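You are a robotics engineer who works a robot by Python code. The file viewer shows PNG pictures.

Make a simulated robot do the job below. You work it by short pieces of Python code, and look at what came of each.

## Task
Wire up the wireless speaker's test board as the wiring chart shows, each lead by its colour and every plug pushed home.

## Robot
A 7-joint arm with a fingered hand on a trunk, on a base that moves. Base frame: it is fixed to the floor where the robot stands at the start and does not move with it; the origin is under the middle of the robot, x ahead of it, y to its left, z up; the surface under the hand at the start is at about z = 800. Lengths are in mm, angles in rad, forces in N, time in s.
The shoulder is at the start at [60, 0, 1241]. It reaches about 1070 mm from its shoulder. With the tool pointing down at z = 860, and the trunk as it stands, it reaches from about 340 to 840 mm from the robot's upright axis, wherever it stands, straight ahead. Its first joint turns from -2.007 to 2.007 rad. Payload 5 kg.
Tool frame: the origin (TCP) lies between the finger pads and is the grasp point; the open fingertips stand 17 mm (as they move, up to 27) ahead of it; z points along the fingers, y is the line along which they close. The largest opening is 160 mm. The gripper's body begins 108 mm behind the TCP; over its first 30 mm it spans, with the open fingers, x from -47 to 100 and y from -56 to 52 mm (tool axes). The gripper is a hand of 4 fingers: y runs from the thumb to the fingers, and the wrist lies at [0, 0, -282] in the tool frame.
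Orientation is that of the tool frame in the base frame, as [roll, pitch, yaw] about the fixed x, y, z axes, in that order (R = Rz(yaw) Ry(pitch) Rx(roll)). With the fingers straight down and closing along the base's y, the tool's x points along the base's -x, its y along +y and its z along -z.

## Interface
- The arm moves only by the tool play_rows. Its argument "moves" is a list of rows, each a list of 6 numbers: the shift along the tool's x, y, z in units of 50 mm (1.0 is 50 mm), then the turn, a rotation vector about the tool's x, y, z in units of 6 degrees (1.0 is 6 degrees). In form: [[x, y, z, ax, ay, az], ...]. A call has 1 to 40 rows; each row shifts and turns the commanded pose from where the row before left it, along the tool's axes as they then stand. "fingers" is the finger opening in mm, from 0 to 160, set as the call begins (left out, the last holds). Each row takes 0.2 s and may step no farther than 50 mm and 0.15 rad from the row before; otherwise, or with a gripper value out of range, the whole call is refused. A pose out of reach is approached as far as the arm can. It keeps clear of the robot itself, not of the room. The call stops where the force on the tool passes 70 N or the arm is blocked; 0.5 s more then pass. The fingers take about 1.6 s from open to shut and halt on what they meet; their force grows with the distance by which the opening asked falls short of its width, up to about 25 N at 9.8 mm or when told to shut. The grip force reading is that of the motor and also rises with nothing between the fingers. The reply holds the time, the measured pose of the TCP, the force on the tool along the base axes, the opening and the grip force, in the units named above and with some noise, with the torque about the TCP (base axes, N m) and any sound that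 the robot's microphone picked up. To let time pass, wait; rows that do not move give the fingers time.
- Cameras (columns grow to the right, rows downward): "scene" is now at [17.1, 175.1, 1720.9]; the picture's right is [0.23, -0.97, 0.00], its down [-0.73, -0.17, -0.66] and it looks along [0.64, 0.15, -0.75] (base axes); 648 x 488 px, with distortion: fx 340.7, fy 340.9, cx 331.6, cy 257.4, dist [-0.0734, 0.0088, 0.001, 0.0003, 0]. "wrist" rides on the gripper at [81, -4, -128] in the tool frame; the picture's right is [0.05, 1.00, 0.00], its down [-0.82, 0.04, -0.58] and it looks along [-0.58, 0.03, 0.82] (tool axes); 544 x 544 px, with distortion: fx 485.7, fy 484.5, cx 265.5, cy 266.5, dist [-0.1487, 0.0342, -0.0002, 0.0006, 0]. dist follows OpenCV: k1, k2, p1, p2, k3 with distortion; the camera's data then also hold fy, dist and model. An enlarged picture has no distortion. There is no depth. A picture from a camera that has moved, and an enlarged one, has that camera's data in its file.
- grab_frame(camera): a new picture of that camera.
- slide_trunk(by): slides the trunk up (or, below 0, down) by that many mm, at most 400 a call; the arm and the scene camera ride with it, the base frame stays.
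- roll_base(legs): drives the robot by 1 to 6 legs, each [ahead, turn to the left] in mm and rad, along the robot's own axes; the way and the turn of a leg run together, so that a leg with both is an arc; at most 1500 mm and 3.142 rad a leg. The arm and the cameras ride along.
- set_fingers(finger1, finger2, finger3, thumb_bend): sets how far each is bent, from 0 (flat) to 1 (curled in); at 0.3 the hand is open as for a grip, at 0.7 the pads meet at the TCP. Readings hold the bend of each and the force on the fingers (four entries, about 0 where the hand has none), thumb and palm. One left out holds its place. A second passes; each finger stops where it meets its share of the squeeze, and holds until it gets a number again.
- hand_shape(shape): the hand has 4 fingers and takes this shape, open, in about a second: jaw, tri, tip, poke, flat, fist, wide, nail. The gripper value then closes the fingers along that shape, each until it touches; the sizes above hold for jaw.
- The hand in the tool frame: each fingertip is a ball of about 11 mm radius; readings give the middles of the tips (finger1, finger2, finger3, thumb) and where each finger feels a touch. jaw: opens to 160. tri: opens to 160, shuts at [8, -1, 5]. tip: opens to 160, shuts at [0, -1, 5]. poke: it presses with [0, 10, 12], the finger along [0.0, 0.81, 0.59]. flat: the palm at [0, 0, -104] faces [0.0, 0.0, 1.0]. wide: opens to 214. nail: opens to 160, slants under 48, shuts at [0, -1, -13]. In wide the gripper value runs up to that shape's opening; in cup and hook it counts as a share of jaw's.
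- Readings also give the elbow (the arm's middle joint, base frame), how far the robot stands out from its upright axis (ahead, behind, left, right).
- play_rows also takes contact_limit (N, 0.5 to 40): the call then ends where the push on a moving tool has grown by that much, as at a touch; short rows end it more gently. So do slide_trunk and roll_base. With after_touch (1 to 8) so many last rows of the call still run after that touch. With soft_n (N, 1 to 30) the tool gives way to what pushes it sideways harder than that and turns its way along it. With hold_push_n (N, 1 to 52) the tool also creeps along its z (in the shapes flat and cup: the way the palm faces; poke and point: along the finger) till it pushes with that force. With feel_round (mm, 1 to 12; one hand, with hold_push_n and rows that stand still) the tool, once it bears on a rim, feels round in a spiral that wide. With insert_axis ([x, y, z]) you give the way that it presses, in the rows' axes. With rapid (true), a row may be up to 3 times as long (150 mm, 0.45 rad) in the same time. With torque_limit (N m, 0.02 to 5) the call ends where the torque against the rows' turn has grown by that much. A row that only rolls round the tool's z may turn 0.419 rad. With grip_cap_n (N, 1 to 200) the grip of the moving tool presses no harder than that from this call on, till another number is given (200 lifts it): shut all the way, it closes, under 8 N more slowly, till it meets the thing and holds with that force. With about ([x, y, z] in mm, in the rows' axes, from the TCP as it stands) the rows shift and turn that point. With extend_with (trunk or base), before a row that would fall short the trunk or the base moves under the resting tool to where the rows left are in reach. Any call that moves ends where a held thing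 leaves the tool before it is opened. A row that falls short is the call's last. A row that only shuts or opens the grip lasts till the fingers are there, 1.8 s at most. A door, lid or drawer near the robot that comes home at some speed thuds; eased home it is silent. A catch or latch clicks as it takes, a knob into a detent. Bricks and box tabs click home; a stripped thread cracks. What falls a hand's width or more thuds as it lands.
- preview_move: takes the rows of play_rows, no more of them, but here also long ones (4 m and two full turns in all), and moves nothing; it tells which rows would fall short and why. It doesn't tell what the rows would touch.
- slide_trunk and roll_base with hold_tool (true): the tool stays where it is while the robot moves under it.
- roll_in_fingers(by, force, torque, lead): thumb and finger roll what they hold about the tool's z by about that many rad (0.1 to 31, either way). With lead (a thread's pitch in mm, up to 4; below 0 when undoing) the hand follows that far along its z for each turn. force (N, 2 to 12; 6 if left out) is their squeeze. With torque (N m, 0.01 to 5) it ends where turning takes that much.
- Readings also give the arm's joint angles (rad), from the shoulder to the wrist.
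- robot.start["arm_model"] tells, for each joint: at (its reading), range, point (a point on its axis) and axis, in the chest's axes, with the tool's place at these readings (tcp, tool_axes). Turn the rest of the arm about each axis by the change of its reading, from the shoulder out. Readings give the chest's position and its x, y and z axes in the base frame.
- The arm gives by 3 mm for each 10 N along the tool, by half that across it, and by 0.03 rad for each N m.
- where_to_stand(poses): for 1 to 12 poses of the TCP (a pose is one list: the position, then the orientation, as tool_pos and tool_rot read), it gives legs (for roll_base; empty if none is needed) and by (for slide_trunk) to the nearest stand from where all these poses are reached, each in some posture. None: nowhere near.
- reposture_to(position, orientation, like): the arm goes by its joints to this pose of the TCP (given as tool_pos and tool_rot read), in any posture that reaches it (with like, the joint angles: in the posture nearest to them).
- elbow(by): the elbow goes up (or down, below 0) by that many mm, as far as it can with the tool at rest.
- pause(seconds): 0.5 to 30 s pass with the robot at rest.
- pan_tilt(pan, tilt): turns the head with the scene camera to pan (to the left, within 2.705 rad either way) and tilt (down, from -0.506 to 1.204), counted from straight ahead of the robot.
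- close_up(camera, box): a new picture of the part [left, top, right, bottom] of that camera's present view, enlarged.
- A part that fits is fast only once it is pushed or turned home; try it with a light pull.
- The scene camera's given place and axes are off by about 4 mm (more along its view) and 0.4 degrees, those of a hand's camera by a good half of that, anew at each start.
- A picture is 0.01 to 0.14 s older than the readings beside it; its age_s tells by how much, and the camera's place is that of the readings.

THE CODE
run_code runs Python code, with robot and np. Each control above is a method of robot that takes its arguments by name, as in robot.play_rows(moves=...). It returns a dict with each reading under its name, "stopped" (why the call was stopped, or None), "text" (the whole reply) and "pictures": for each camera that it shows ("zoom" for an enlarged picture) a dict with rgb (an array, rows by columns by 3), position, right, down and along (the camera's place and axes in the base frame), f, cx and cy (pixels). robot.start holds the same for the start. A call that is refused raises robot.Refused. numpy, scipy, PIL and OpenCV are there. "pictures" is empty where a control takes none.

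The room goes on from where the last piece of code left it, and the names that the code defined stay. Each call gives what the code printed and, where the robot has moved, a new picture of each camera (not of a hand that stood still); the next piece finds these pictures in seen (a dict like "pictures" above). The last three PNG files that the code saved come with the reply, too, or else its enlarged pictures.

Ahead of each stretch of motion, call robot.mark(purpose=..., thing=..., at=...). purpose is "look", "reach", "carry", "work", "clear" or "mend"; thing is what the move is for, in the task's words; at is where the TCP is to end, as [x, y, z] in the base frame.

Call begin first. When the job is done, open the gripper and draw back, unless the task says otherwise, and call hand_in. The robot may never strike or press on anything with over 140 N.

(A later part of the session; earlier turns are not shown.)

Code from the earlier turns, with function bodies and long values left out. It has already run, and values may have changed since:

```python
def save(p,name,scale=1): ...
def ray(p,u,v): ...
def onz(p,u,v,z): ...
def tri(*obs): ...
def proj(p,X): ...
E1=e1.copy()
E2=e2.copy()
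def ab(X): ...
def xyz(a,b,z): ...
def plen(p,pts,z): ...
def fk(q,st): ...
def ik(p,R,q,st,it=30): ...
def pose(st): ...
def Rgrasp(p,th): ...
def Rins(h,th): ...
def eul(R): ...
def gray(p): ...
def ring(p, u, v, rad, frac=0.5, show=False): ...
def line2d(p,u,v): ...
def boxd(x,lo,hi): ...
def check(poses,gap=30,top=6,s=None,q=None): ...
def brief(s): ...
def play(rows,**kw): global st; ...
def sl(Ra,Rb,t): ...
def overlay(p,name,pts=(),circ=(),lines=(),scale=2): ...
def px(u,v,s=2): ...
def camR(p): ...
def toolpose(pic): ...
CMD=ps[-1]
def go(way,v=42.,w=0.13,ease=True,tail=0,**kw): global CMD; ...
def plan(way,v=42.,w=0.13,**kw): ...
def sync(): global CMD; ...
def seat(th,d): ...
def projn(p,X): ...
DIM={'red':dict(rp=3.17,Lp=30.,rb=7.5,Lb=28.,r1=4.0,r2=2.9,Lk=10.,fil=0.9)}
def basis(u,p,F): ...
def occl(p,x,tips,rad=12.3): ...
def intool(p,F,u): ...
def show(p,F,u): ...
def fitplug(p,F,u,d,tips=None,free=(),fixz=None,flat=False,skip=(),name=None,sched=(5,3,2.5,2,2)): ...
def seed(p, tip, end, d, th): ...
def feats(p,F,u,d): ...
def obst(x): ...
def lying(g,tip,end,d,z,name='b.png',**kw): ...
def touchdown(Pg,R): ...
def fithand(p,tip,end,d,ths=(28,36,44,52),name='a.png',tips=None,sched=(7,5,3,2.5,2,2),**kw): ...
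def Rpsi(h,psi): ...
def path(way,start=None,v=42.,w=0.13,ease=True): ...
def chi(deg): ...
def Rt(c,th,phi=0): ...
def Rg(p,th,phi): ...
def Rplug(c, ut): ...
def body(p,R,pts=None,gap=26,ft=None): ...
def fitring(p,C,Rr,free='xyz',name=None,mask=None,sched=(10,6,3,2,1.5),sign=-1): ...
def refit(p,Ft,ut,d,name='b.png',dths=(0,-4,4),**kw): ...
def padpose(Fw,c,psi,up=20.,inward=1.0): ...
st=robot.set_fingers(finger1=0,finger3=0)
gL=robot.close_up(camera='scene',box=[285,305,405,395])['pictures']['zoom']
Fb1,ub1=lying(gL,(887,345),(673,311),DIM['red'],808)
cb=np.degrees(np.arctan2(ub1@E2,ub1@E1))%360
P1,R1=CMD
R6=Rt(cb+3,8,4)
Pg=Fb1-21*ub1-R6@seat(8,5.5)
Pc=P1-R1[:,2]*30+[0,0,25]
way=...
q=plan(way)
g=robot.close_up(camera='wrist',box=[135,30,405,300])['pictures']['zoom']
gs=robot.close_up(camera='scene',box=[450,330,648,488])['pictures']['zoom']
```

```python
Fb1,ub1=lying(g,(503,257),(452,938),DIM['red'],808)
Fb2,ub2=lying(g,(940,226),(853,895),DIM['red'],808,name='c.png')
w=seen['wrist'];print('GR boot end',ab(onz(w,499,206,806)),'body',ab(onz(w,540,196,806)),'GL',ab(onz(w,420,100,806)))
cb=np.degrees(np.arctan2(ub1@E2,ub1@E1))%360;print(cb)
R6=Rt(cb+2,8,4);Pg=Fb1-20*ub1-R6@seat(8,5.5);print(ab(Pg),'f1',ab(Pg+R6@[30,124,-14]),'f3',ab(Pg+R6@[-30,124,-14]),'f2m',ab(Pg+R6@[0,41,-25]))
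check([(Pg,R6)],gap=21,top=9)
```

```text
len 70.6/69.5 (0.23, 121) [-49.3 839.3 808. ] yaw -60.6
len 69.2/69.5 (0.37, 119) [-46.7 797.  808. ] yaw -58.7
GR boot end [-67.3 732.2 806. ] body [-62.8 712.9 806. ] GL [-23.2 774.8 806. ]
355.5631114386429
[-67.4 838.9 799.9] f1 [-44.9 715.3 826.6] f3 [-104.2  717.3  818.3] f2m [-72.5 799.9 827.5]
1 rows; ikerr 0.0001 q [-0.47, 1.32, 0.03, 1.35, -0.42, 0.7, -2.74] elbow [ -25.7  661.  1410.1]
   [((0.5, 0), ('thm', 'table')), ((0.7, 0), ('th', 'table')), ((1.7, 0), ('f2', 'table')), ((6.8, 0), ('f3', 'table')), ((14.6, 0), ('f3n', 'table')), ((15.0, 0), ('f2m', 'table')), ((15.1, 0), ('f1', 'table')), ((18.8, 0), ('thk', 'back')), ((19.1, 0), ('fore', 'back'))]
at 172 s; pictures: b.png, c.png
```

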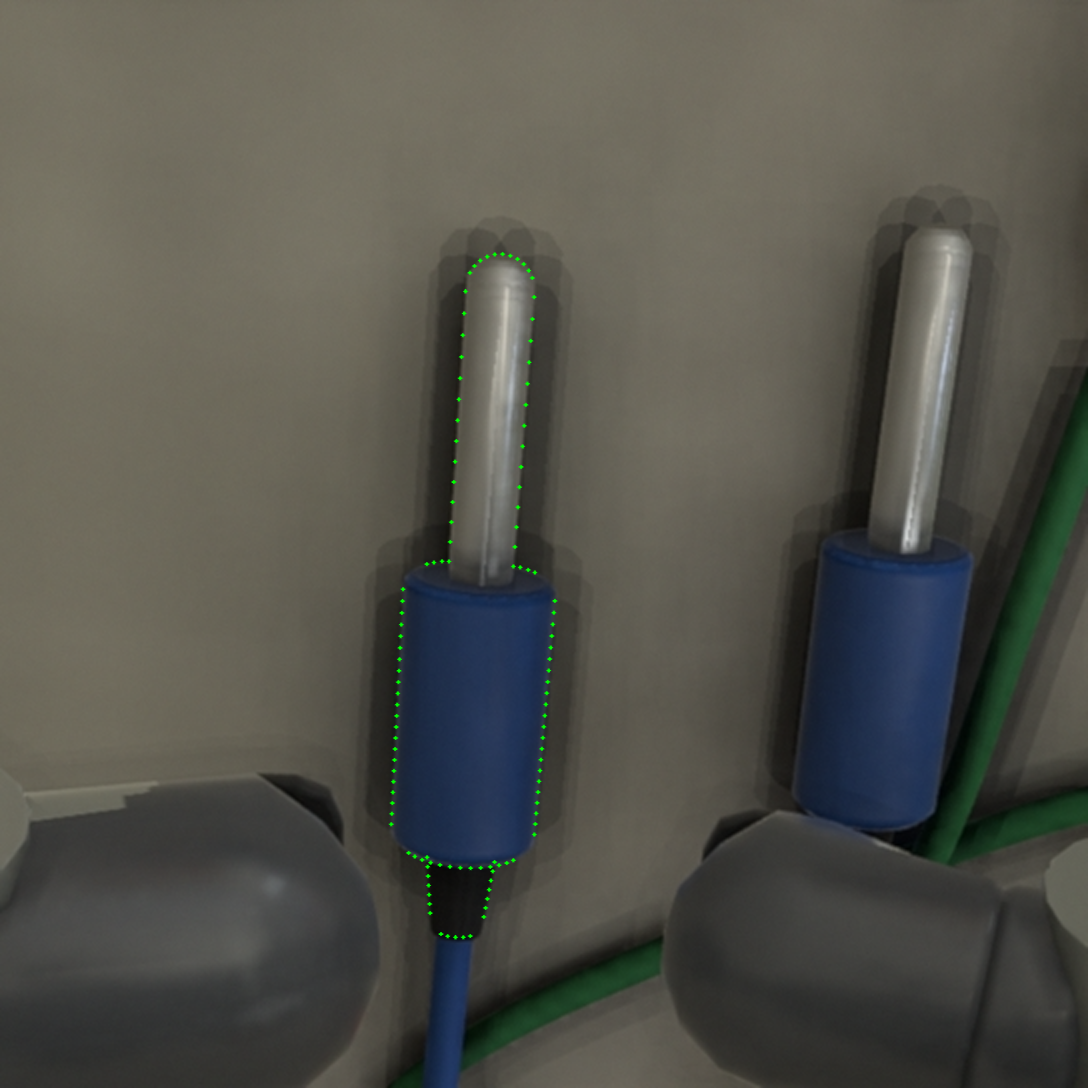

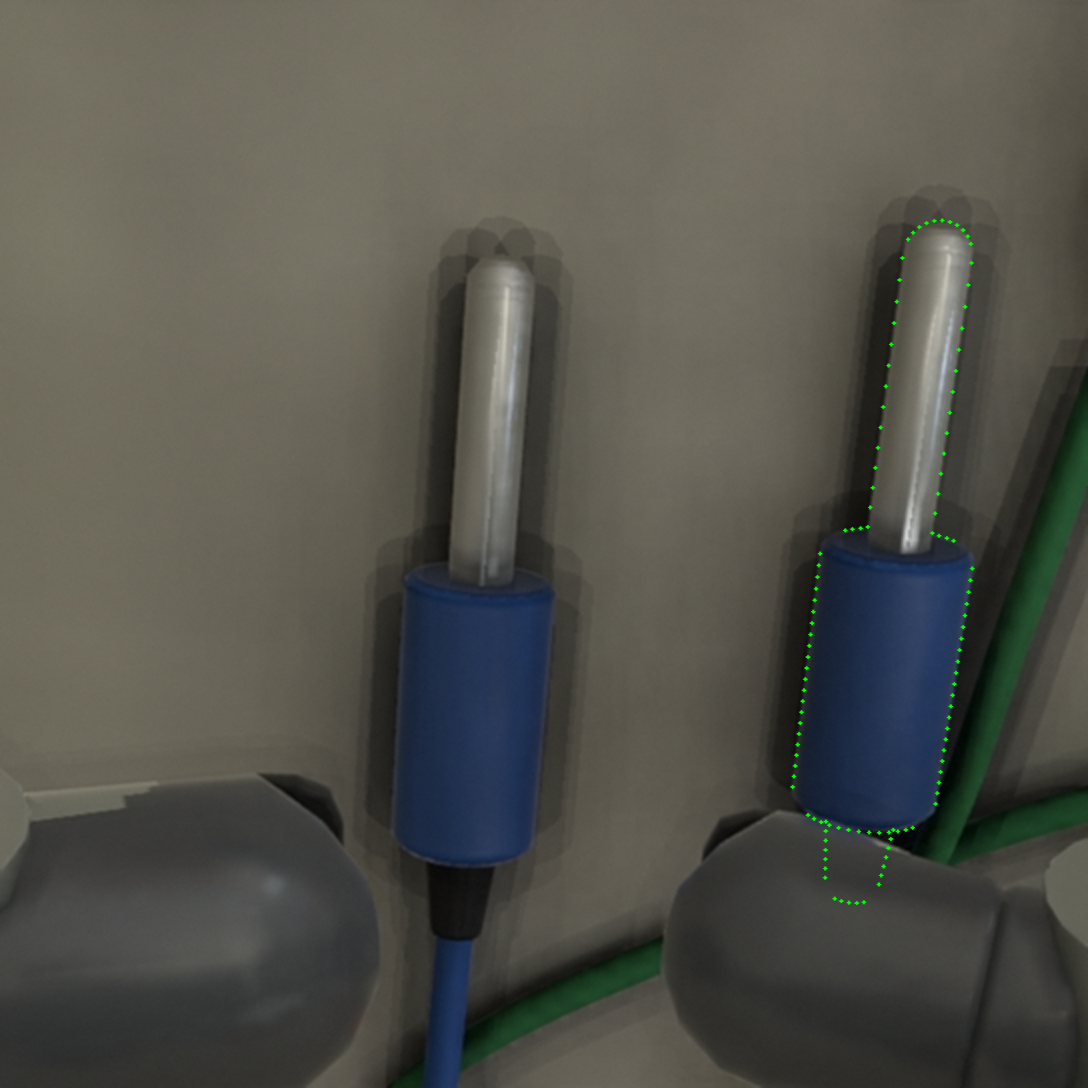

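```python
robot.mark(purpose='reach',thing='blue lead, first plug',at=Pg.tolist())
touchdown(Pg,R6)
g=robot.close_up(camera='wrist',box=[135,110,405,380])['pictures']['zoom'];save(g,'a.png',1)
```

```text
t 173.4 stop None abz [-66.1 839.8 804.7] F [-0.3, 0.4, 0.3] M [-0.03, 0.04, -0.01] gap 21.5 grip 0.0 ff [0.1, 0.7, 0.0, 0.0, 0.1, 0.0]
  tips [[30.1, 125.7, -15.0], [0.1, 20.6, -11.5], [-30.4, 125.8, -14.5], [-0.7, -23.2, -13.9]] q [-0.457, 1.311, 0.042, 1.358, -0.433, 0.695, -2.738] elbow [ -19.4  660.6 1415.9]
  >> touch: [-, [-1.0, 38.6, -6.2], -, -]
  >> joints allow a turn about the tool's z of: [6.283, -0.524]
t 174.5 stop stopped in row 2: the force on the tool changed by as much as was asked; the commanded pose now lies on the row's line, as far along as the tool got abz [-66.4 840.1 804.4] F [0.5, 0.0, 1.9] M [-0.02, 0.05, 0.02] gap 20.5 grip 0.1 ff [0.1, 1.7, 0.0, 0.0, 0.1, 0.0]
  tips [[30.1, 125.7, -15.0], [0.5, 21.3, -10.7], [-30.4, 125.8, -14.5], [-0.7, -23.2, -13.9]] q [-0.456, 1.312, 0.044, 1.354, -0.435, 0.698, -2.74] elbow [ -21.3  664.2 1412.7]
  >> touch: [-, [-1.1, 39.3, -7.3], -, -]
  >> joints allow a turn about the tool's z of: [6.283, -0.524]
  >> stopped in row 2: the force on the tool changed by as much as was asked; the commanded pose now lies on the row's line, as far along as the tool got
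[-66.4 838.4 804.9] [-67.4 838.9 799.9]
at 175 s; pictures: scene, wrist, a.png
```

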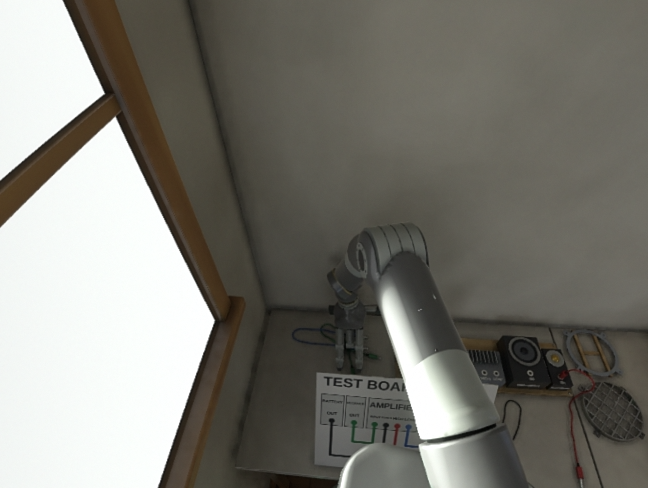

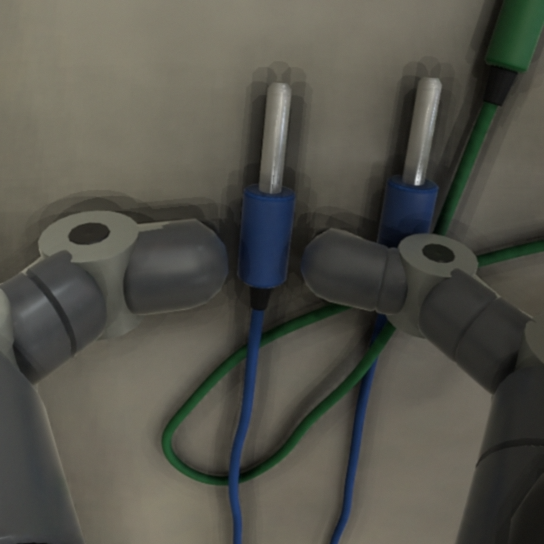

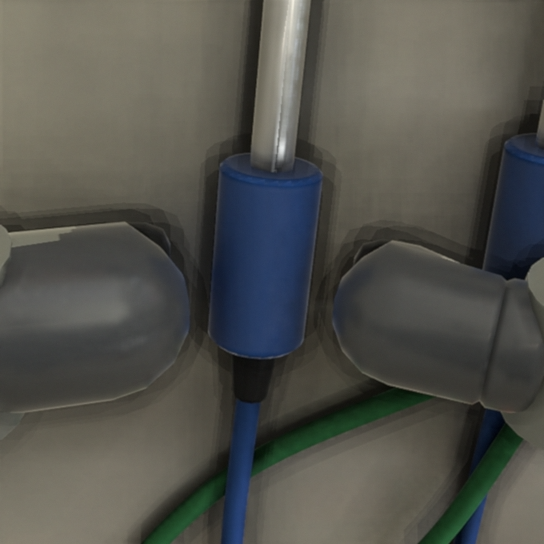

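```python
sync();Pq=CMD[0].copy()
go([(Pq+2.5*E2,R6)],v=3,fingers=17.5)
go([(Pq+2.5*E2+[0,0,-9],R6)],v=1.7,ease=False,contact_limit=3);print(ab(sync()[0]),ab(Pg))
g=robot.close_up(camera='wrist',box=[135,110,405,380])['pictures']['zoom'];save(g,'a.png',1)
```

```text
t 175.2 stop None abz [-66.7 841.4 803.9] F [0.4, 0.0, 0.3] M [-0.04, -0.01, 0.01] gap 16.2 grip 0.0 ff [0.0, 0.0, 0.0, 0.0, 0.0, 0.0]
  tips [[29.7, 118.9, -10.9], [0.4, 14.5, -13.5], [-30.0, 119.1, -10.0], [-0.7, -19.2, -14.8]] q [-0.454, 1.318, 0.044, 1.344, -0.433, 0.707, -2.738] elbow [ -21.1  663.2 1413.7]
  >> joints allow a turn about the tool's z of: [6.283, -0.524]
t 176.5 stop stopped in row 3: the force on the tool changed by as much as was asked; the commanded pose now lies on the row's line, as far along as the tool got abz [-66.1 841.8 805.8] F [0.4, 0.8, 1.9] M [-0.03, 0.08, 0.0] gap 17.5 grip 0.0 ff [0.0, 2.0, 0.0, 0.1, 0.0, 0.1]
  tips [[29.8, 123.5, -15.1], [0.2, 19.7, -11.1], [-29.4, 123.8, -13.2], [-0.3, -21.3, -13.6]] q [-0.452, 1.319, 0.045, 1.339, -0.435, 0.71, -2.742] elbow [ -20.9  662.5 1411.8]
  >> touch: [-, [-1.7, 45.1, -8.2], -, -]
  >> joints allow a turn about the tool's z of: [6.283, -0.524]
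  >> stopped in row 3: the force on the tool changed by as much as was asked; the commanded pose now lies on the row's line, as far along as the tool got
[-66.8 841.8 803.5] [-67.4 838.9 799.9]
at 177 s; pictures: scene, wrist, a.png
```

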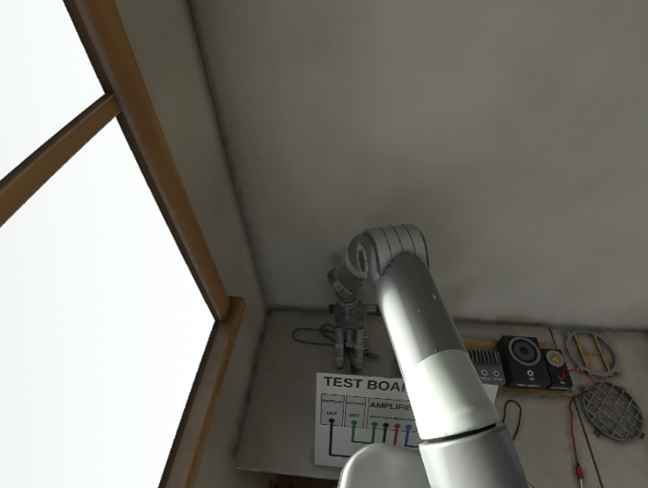

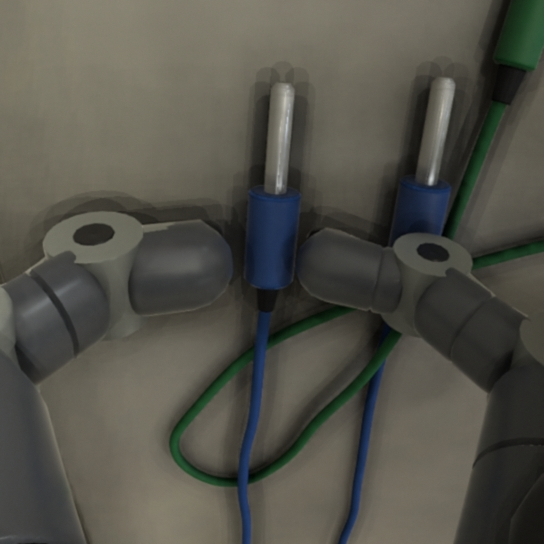

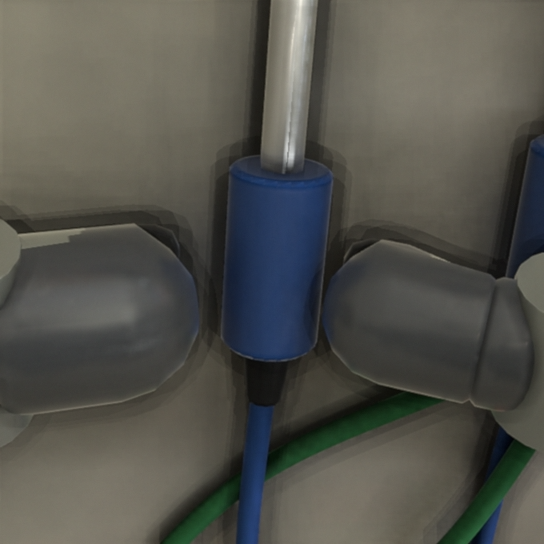

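```python
play([[0]*6]*1,fingers=0,grip_cap_n=5)
g=robot.close_up(camera='wrist',box=[135,70,405,340])['pictures']['zoom'];save(g,'a.png',2)
```

```text
t 177.9 stop None abz [-66.1 842.1 806.3] F [-0.5, 0.6, 3.9] M [-0.05, 0.07, 0.0] gap 6.8 grip 5.6 ff [0.0, 6.4, 0.0, 0.0, 4.7, 0.0]
  tips [[30.3, 112.1, -4.2], [-0.4, 12.5, -12.2], [-29.9, 113.2, -5.4], [0.0, -17.1, -14.1]] q [-0.452, 1.318, 0.045, 1.339, -0.435, 0.71, -2.742] elbow [ -20.9  662.5 1411.8]
  >> mean force: [0.07, 0.42, 2.85]
  >> touch: [-, [-0.7, 5.8, -3.5], -, [-0.2, -7.7, -3.4]]
  >> joints allow a turn about the tool's z of: [6.283, -0.524]
at 178 s; pictures: scene, wrist, a.png
```

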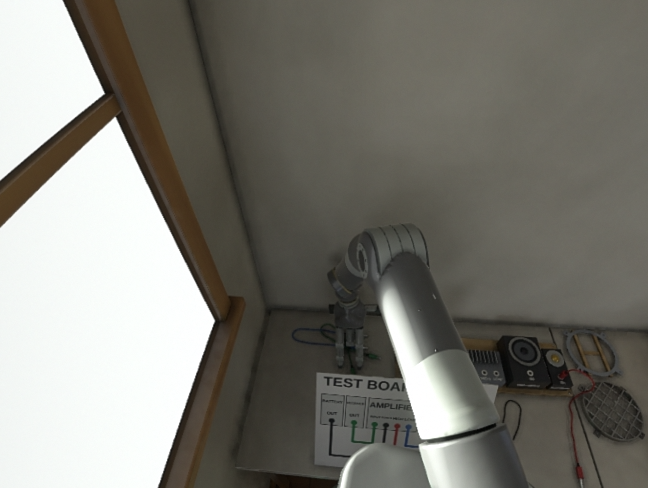

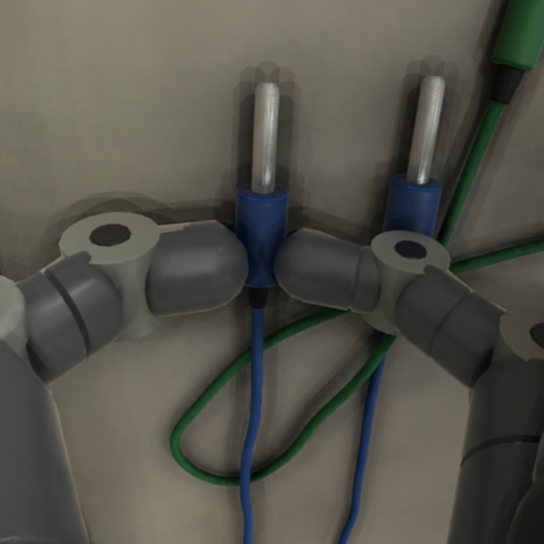

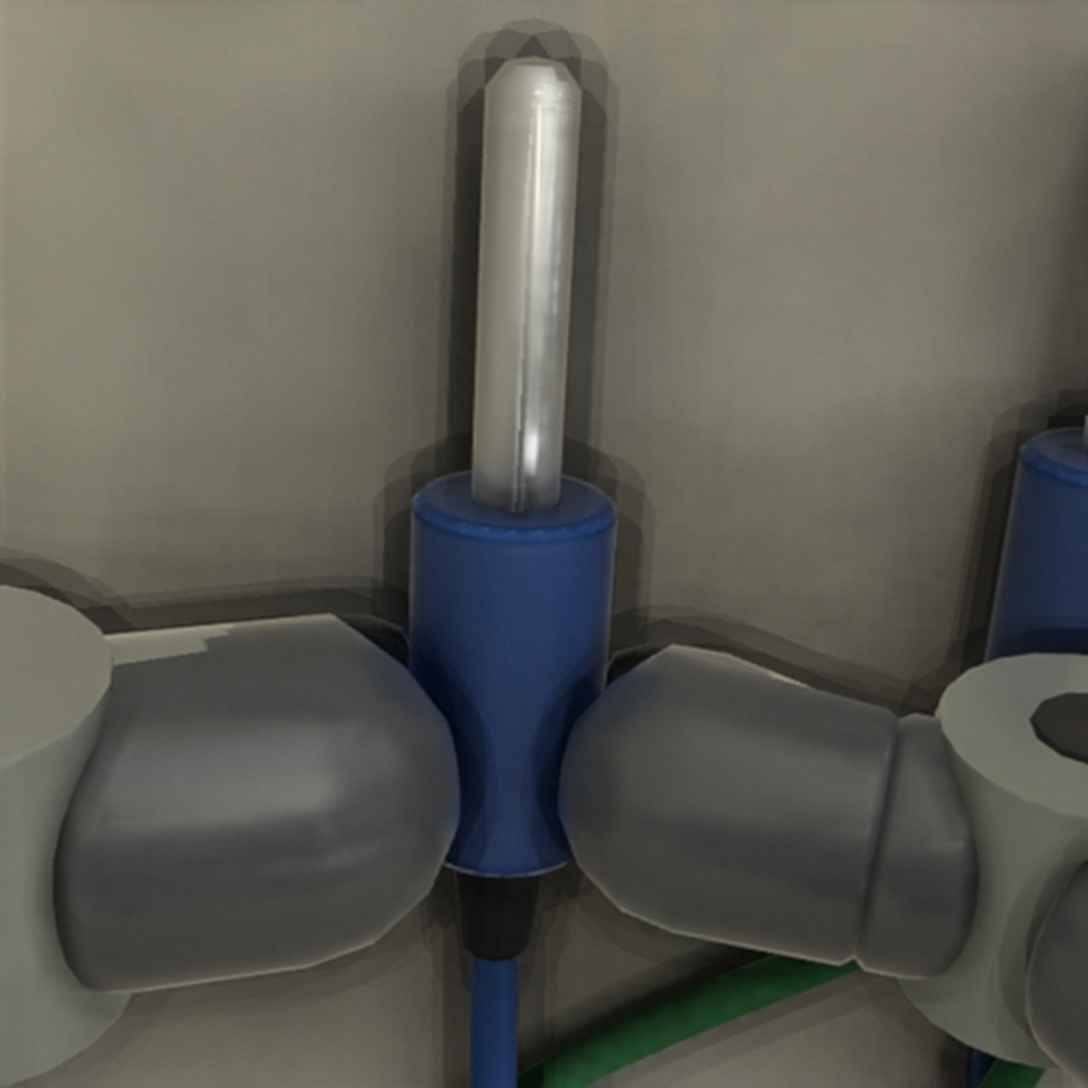

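```python
sync();P6=CMD[0].copy()
robot.mark(purpose='carry',thing='blue lead, to the free side of the table',at=xyz(500,500,805).tolist())
go([(P6+[0,0,10],R6),(P6+[0,0,30]-3*E2,R6)],v=8,fingers=0,grip_cap_n=16)
g=robot.close_up(camera='wrist',box=[135,70,405,340])['pictures']['zoom'];save(g,'a.png',2)
```

```text
t 179.4 stop None abz [-64.8 839.2 833.2] F [0.1, 0.3, -0.4] M [0.0, -0.04, 0.01] gap 4.7 grip 7.2 ff [0.0, 8.6, 0.0, 0.1, 8.6, 0.1]
  tips [[30.8, 103.0, 1.3], [0.4, 13.4, -11.2], [-29.6, 95.2, 4.3], [0.0, -16.6, -12.7]] q [-0.459, 1.244, 0.044, 1.408, -0.447, 0.719, -2.735] elbow [ -19.4  654.2 1440.1]
  >> touch: [-, [-0.5, 5.9, -3.2], -, [0.2, -8.0, -1.9]]
  >> joints allow a turn about the tool's z of: [6.283, -0.524]
at 179 s; pictures: scene, wrist, a.png
```

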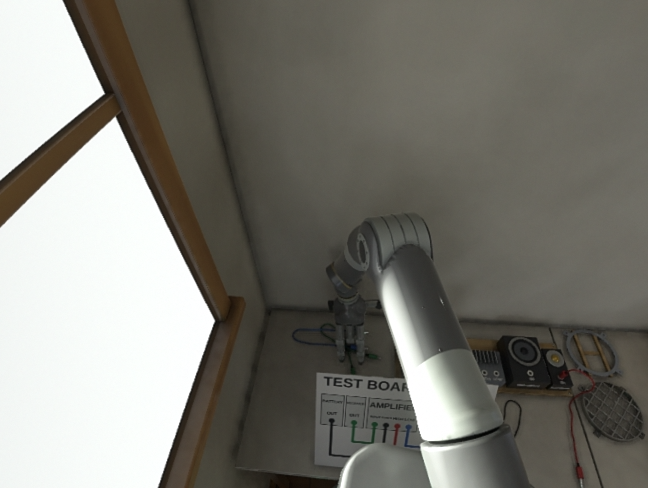

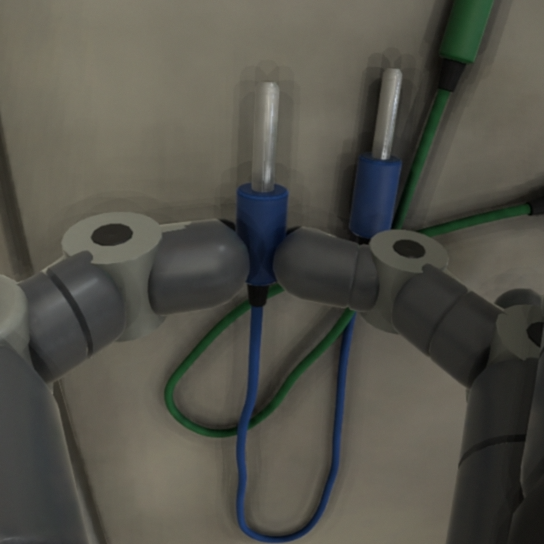

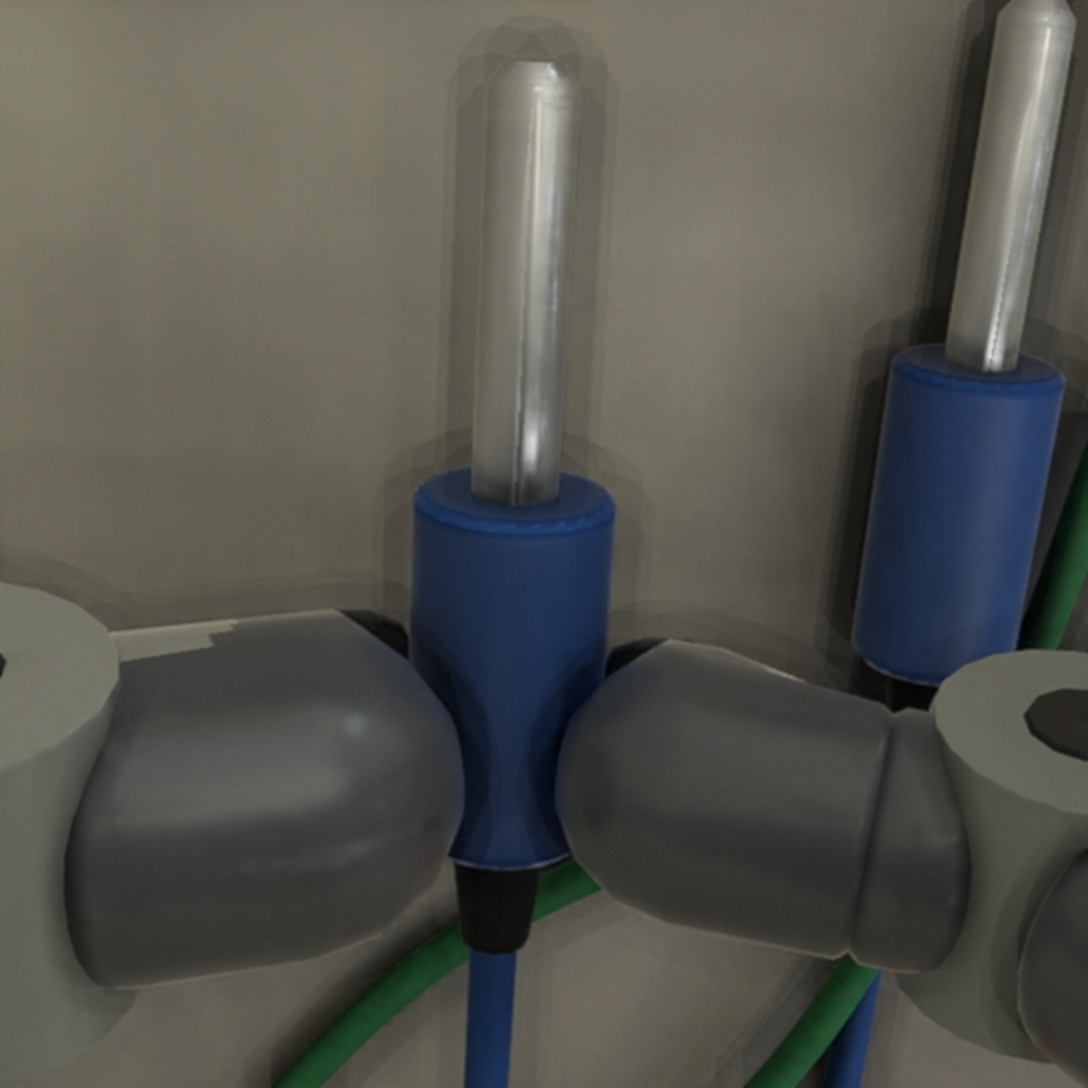

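```python
Ft,ut=fithand(g,(532,60),(493,950),DIM['red'],ths=(0,6,12),name='b.png')
print(Ft-20*ut)
```

```text
0 (0.559, 83)  tool F [17.3, -2.06, 0.87] theta 17.9 yaw -0.8 | world [-48.8 839.6 834.9] u [ 98.5  -3.6 -16.7]
6 (0.503, 91)  tool F [17.54, -2.02, 1.71] theta 9.6 yaw -0.3 | world [-48.4 839.5 834.1] u [99.9 -3.6 -2.2]
12 (0.499, 91)  tool F [17.54, -2.02, 1.69] theta 9.6 yaw -0.3 | world [-48.4 839.5 834.1] u [99.9 -3.6 -2.1]
[-2.2 -1.9 -1.6]
at 179 s; pictures: b.png
```

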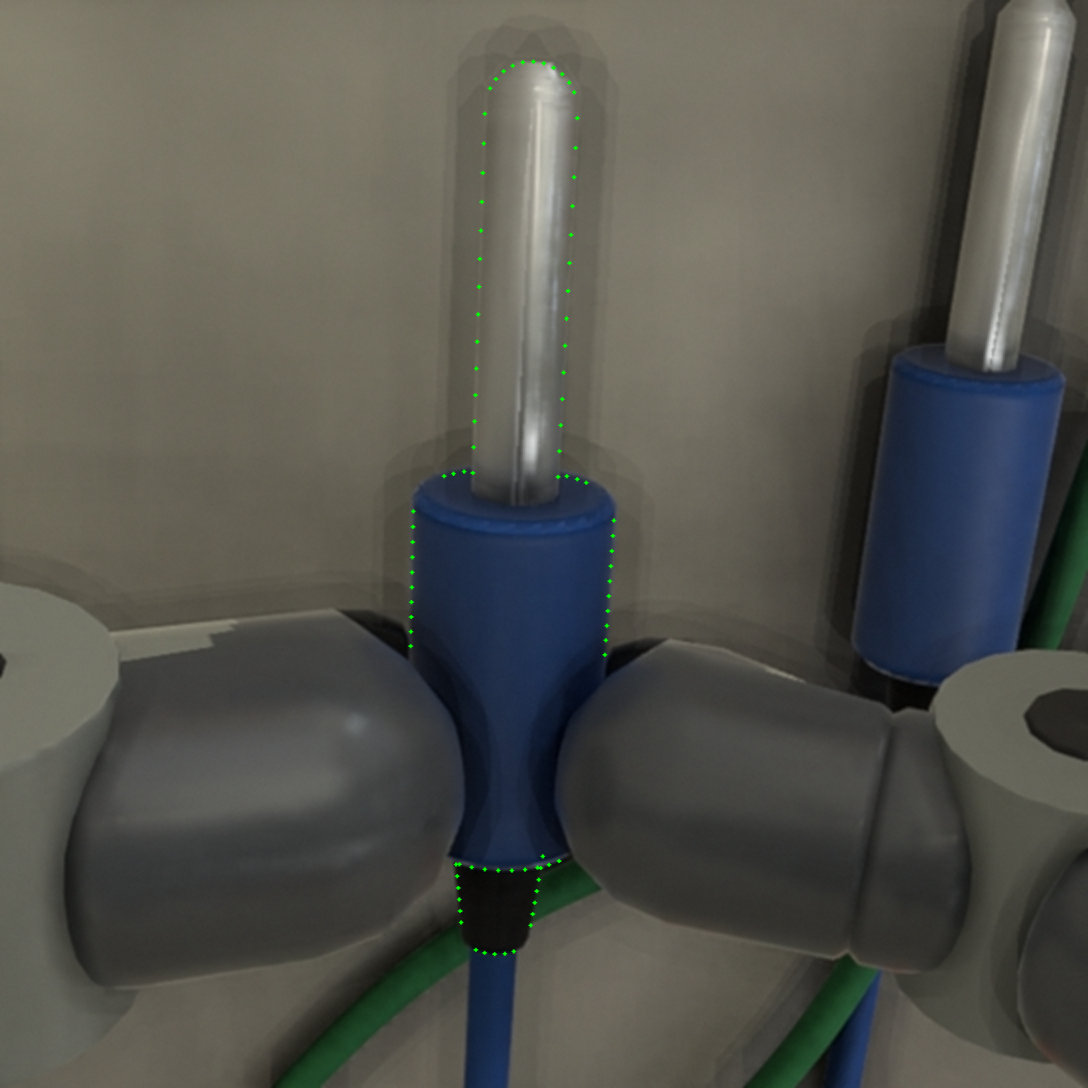

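```python
sync()
R6b=Rt(355,4,3);Gt=xyz(2,833,808.3);Pn=Gt-R6b@np.array([-2.2,-1.9,-1.6])
print(ab(Pn),'f1',ab(Pn+R6b@[30,124,-14]),'f3',ab(Pn+R6b@[-30,124,-14]),'tips now',[ab(Pn+R6b@np.array(t_)) for t_ in st['fingertips']])
way=[(xyz(-15,834,826),R6b),(Pn+[0,0,2],R6b)]
q=plan(way,v=14,gap=8);check([(Pn-[0,0,6.5],R6b)],q=q,top=9)
st=robot.set_fingers(finger1=0,finger3=0);brief(st)
robot.mark(purpose='mend',thing='blue lead, first plug',at=Pn.tolist())
go(way,v=14)
g=robot.close_up(camera='wrist',box=[135,70,405,340])['pictures']['zoom'];save(g,'a.png',1)
```

```text
[  4.1 830.8 807. ] f1 [ 22.2 705.8 829.5] f3 [-37.4 710.8 825.3] tips now [array([ 25.9, 725.7, 813.2]), array([  2.6, 818.1, 818.8]), array([-33.3, 738.3, 805.6]), array([  4.7, 848.1, 818.7])]
7 rows; ikerr 0.0 q [-0.29, 1.25, 0.07, 1.52, -0.41, 0.54, -2.77] elbow [  39.7  671.6 1439.5]
   [((10.1, 6), ('f2', 'table')), ((10.6, 6), ('th', 'table')), ((10.8, 6), ('thm', 'table')), ((15.8, 6), ('f3', 'table')), ((20.0, 0), ('thk', 'back')), ((20.0, 6), ('f1', 'table'))]
1 rows; ikerr 0.0 q [-0.29, 1.27, 0.07, 1.5, -0.41, 0.53, -2.77] elbow [  39.1  673.2 1431.8]
   [((1.5, 0), ('th', 'table')), ((1.7, 0), ('thm', 'table')), ((2.2, 0), ('f2', 'table')), ((7.3, 0), ('f3', 'table')), ((11.5, 0), ('f1', 'table')), ((15.3, 0), ('f2m', 'table')), ((15.5, 0), ('f3n', 'table')), ((19.6, 0), ('f1n', 'table')), ((27.7, 0), ('thk', 'back'))]
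t 180.3 stop None abz [-64.7 839.2 833.1] F [-0.5, -0.4, -0.1] M [-0.02, 0.03, -0.01] gap 109.9 grip 7.5 ff [0.0, 6.9, 0.0, 0.1, 7.0, 0.0]
  tips [[30.8, 103.0, 1.3], [0.4, 13.4, -11.2], [-30.3, 118.3, -9.0], [0.0, -16.6, -12.7]] q [-0.459, 1.246, 0.044, 1.407, -0.447, 0.721, -2.737] elbow [ -19.4  654.2 1440.1]
  >> mean force: [0.12, 0.0, -0.09]
  >> touch: [-, [0.0, 6.8, -3.1], -, [0.4, -7.5, -2.3]]
t 182.1 stop None abz [  4.2 830.8 809.1] F [0.3, 0.1, -0.4] M [0.0, 0.01, -0.02] gap 109.9 grip 6.6 ff [0.1, 7.0, 0.0, 0.0, 6.9, 0.0]
  tips [[30.8, 103.0, 1.3], [0.4, 13.4, -11.2], [-29.6, 120.6, -11.1], [0.0, -16.6, -12.7]] q [-0.267, 1.253, 0.099, 1.511, -0.473, 0.539, -2.728] elbow [  49.5  673.1 1437.2]
  >> touch: [-, [-0.3, 4.2, -3.0], -, [-1.6, -8.0, -1.3]]
  >> joints allow a turn about the tool's z of: [6.283, -0.524]
at 182 s; pictures: scene, wrist, a.png
```

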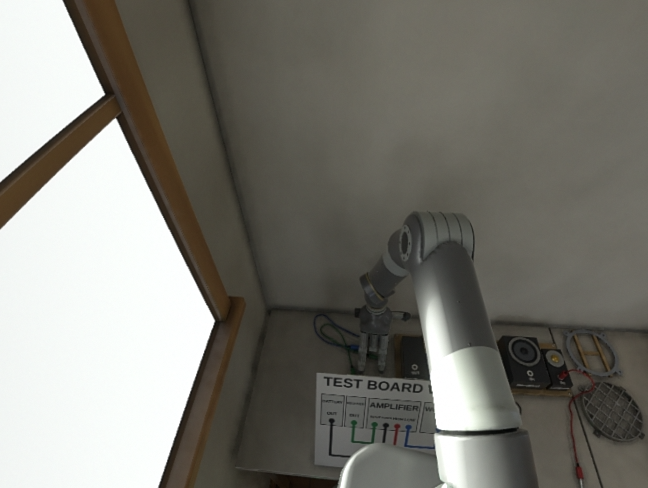

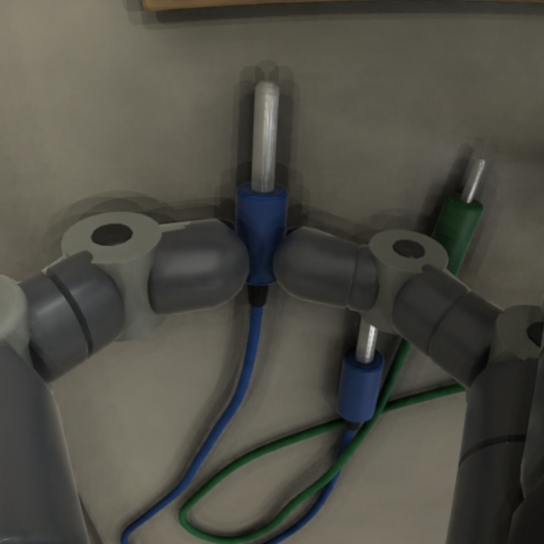

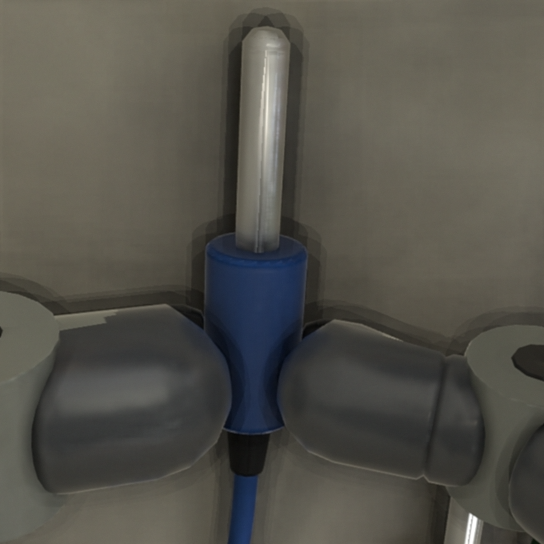

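```python
sync();Pq=CMD[0].copy()
go([(Pq+[0,0,-1.5],R6b)],v=3,fingers=20)
go([(Pq+[0,0,-14],R6b)],v=1.9,ease=False,contact_limit=3);print(ab(sync()[0]))
g=robot.close_up(camera='wrist',box=[135,70,405,340])['pictures']['zoom'];save(g,'a.png',1)
```

```text
t 182.8 stop None abz [  3.2 831.2 806.5] F [0.5, -0.1, 0.3] M [-0.03, 0.04, -0.02] gap 7.9 grip 0.0 ff [0.0, 0.1, 0.0, 0.0, 0.0, 0.0]
  tips [[29.5, 105.0, 1.2], [0.5, 14.5, -11.2], [-29.1, 115.3, -5.8], [0.4, -19.2, -12.9]] q [-0.269, 1.257, 0.098, 1.508, -0.469, 0.539, -2.721] elbow [  46.1  671.4 1436.1]
  >> joints allow a turn about the tool's z of: [6.283, -0.524]
t 184.7 stop stopped in row 6: the force on the tool changed by as much as was asked; the commanded pose now lies on the row's line, as far along as the tool got abz [  4.3 831.7 800.2] F [0.9, 0.8, 2.2] M [0.02, -0.06, -0.04] gap 21.0 grip 0.1 ff [0.0, 0.1, 0.0, 0.0, 1.4, 0.0]
  tips [[29.7, 124.6, -14.8], [0.3, 21.1, -12.8], [-30.0, 124.9, -14.8], [-0.3, -23.2, -13.8]] q [-0.269, 1.274, 0.098, 1.494, -0.473, 0.534, -2.717] elbow [  47.9  673.6 1429.5]
  >> touch: [-, -, -, [-0.5, -22.6, -2.0]]
  >> joints allow a turn about the tool's z of: [6.283, -0.524]
  >> stopped in row 6: the force on the tool changed by as much as was asked; the commanded pose now lies on the row's line, as far along as the tool got
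[  2.8 830.3 799.3]
at 185 s; pictures: scene, wrist, a.png
```

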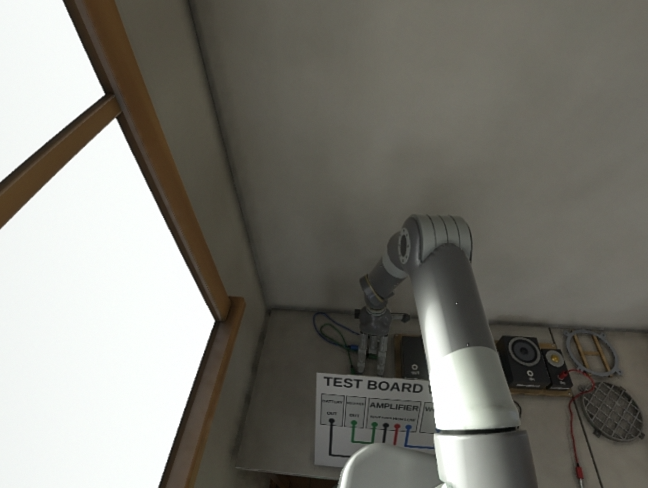

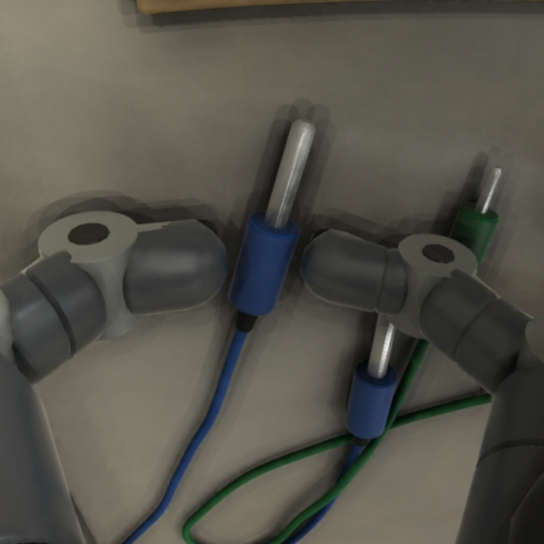

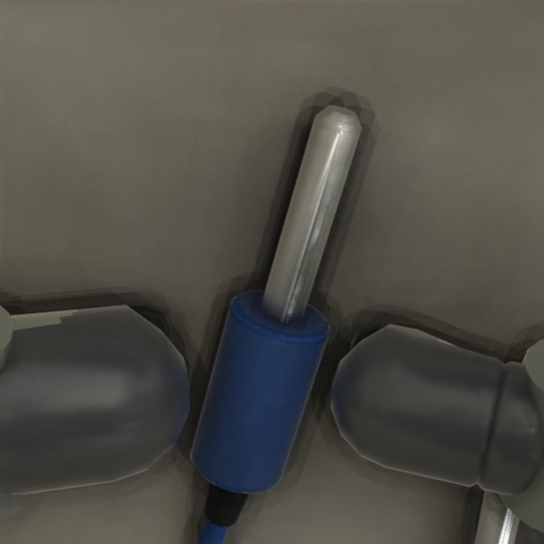

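```python
Fb1,ub1=lying(g,(676,210),(446,1045),DIM['red'],808)
cb=np.degrees(np.arctan2(ub1@E2,ub1@E1))%360;print(cb)
sync();R6=Rt(cb+3,4,3);Pg=Fb1-19*ub1-R6@seat(4,5.5);Pg[2]=CMD[0][2];print(ab(Pg),ab(CMD[0]),'f1',ab(Pg+R6@[30,124,-14]),'f3',ab(Pg+R6@[-30,124,-14]),'f2k',ab(Pg+R6@[0,45,-20]))
w=seen['wrist'];print('blue2 F',ab(onz(w,376,372,808)),'tip ~',ab(onz(w,387,310,808)))
```

```text
len 70.8/69.5 (0.259, 121) [ 14.  827.8 808. ] yaw -73.2
342.9268016457457
[ -3.6 831.5 799.3] [  2.8 830.3 799.3] f1 [ -5.5 705.1 821.8] f3 [-63.6 719.5 817.6] f2k [-15.7 789.2 821.5]
blue2 F [-48.  793.5 808. ] tip ~ [-20.3 792.2 808. ]
at 185 s; pictures: b.png
```

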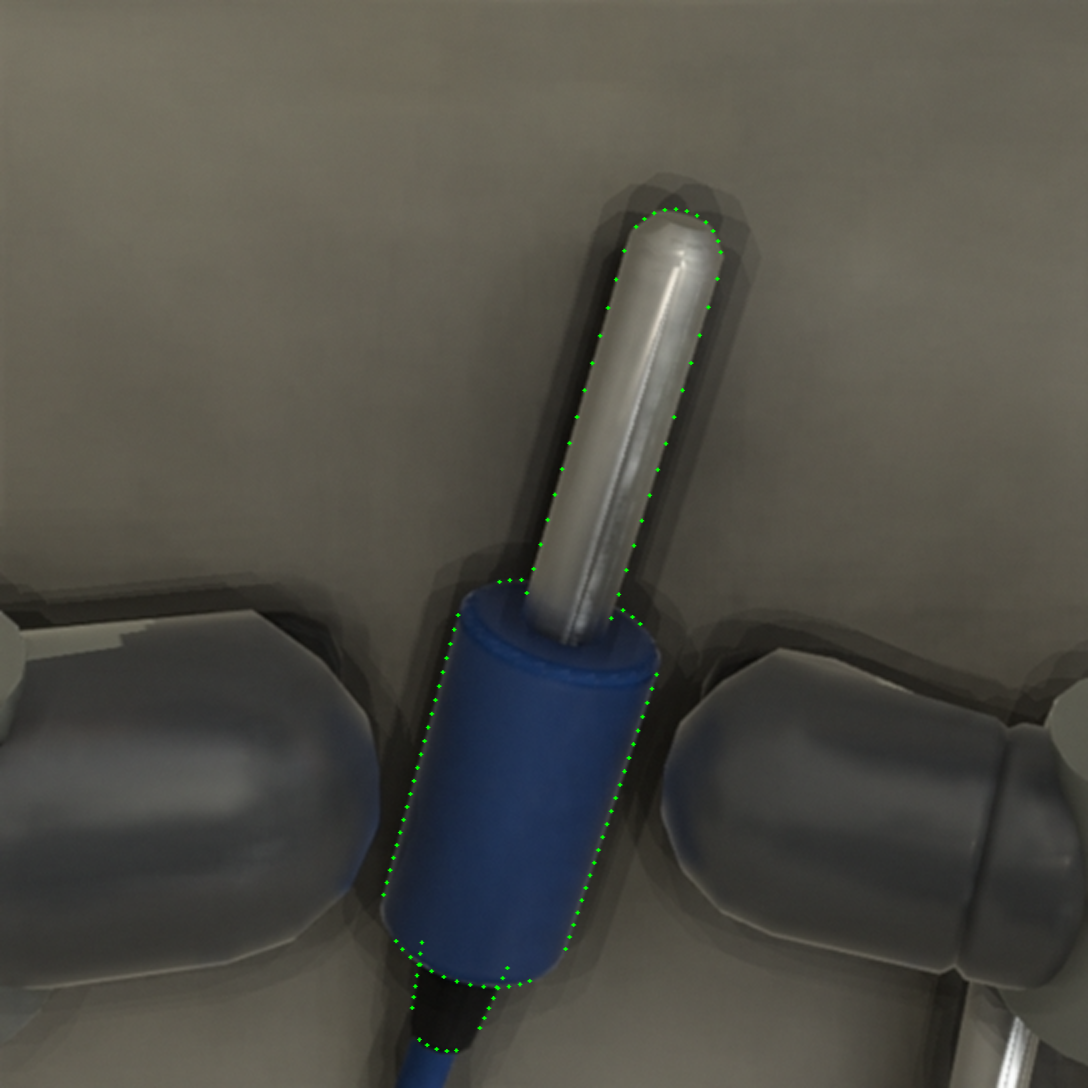

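```python
R6=R6b;Pg=Fb1-16.5*ub1-R6@seat(4,5.5);Pg[2]=CMD[0][2]+0.2;print(ab(Pg))
go([(Pg,R6)],v=3)
play([[0]*6]*1,fingers=0,grip_cap_n=5)
sync();P6=CMD[0].copy()
robot.mark(purpose='carry',thing='blue lead, to the free side of the table',at=xyz(500,500,805).tolist())
go([(P6+[0,0,14],R6),(xyz(-12,826,880),Rt(350,8,2))],v=11,fingers=0,grip_cap_n=20)
g=robot.close_up(camera='wrist',box=[135,70,405,340])['pictures']['zoom'];save(g,'a.png',2)
```

```text
[ -0.9 830.8 799.5]
t 185.4 stop None abz [  1.6 831.5 799.6] F [0.1, -0.1, 1.9] M [0.02, 0.0, -0.02] gap 20.9 grip 0.1 ff [0.0, 0.0, 0.0, 0.0, 1.0, 0.0]
  tips [[29.7, 124.6, -14.8], [0.3, 21.1, -12.8], [-30.0, 124.9, -14.8], [-0.3, -23.2, -13.8]] q [-0.271, 1.279, 0.103, 1.48, -0.478, 0.555, -2.73] elbow [  47.7  673.  1429.2]
  >> touch: [-, -, -, [-0.9, -23.6, -0.5]]
  >> joints allow a turn about the tool's z of: [6.283, -0.524]
t 186.5 stop None abz [  1.3 831.2 799.5] F [-0.3, 1.2, 1.1] M [0.0, -0.03, -0.02] gap 11.3 grip 5.2 ff [0.0, 2.5, 0.0, 0.1, 2.3, 0.1]
  tips [[30.5, 115.6, -8.4], [0.0, 14.3, -12.6], [-29.7, 116.3, -7.7], [0.0, -18.8, -14.5]] q [-0.271, 1.279, 0.103, 1.48, -0.478, 0.555, -2.73] elbow [  47.7  673.  1429.2]
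  >> mean force: [0.46, 0.01, 1.02]
  >> touch: [-, [0.8, 5.6, -9.1], -, [-1.0, -7.9, -12.7]]
  >> joints allow a turn about the tool's z of: [6.283, -0.524]
t 188.9 stop None abz [ -9.5 826.7 881.5] F [0.3, 0.2, -0.7] M [0.02, 0.03, 0.02] gap 7.4 grip 20.1 ff [0.0, 14.7, 0.0, 0.0, 15.4, 0.1]
  tips [[29.9, 95.3, 4.6], [-1.3, 13.1, -13.1], [-30.5, 93.8, 5.0], [0.7, -15.5, -15.1]] q [-0.358, 1.093, 0.059, 1.609, -0.485, 0.642, -2.608] elbow [  17.2  649.2 1498.4]
  >> touch: [-, [1.2, 6.0, -10.3], -, [-0.4, -7.1, -11.0]]
  >> joints allow a turn about the tool's z of: [6.283, -0.698]
at 189 s; pictures: scene, wrist, a.png
```

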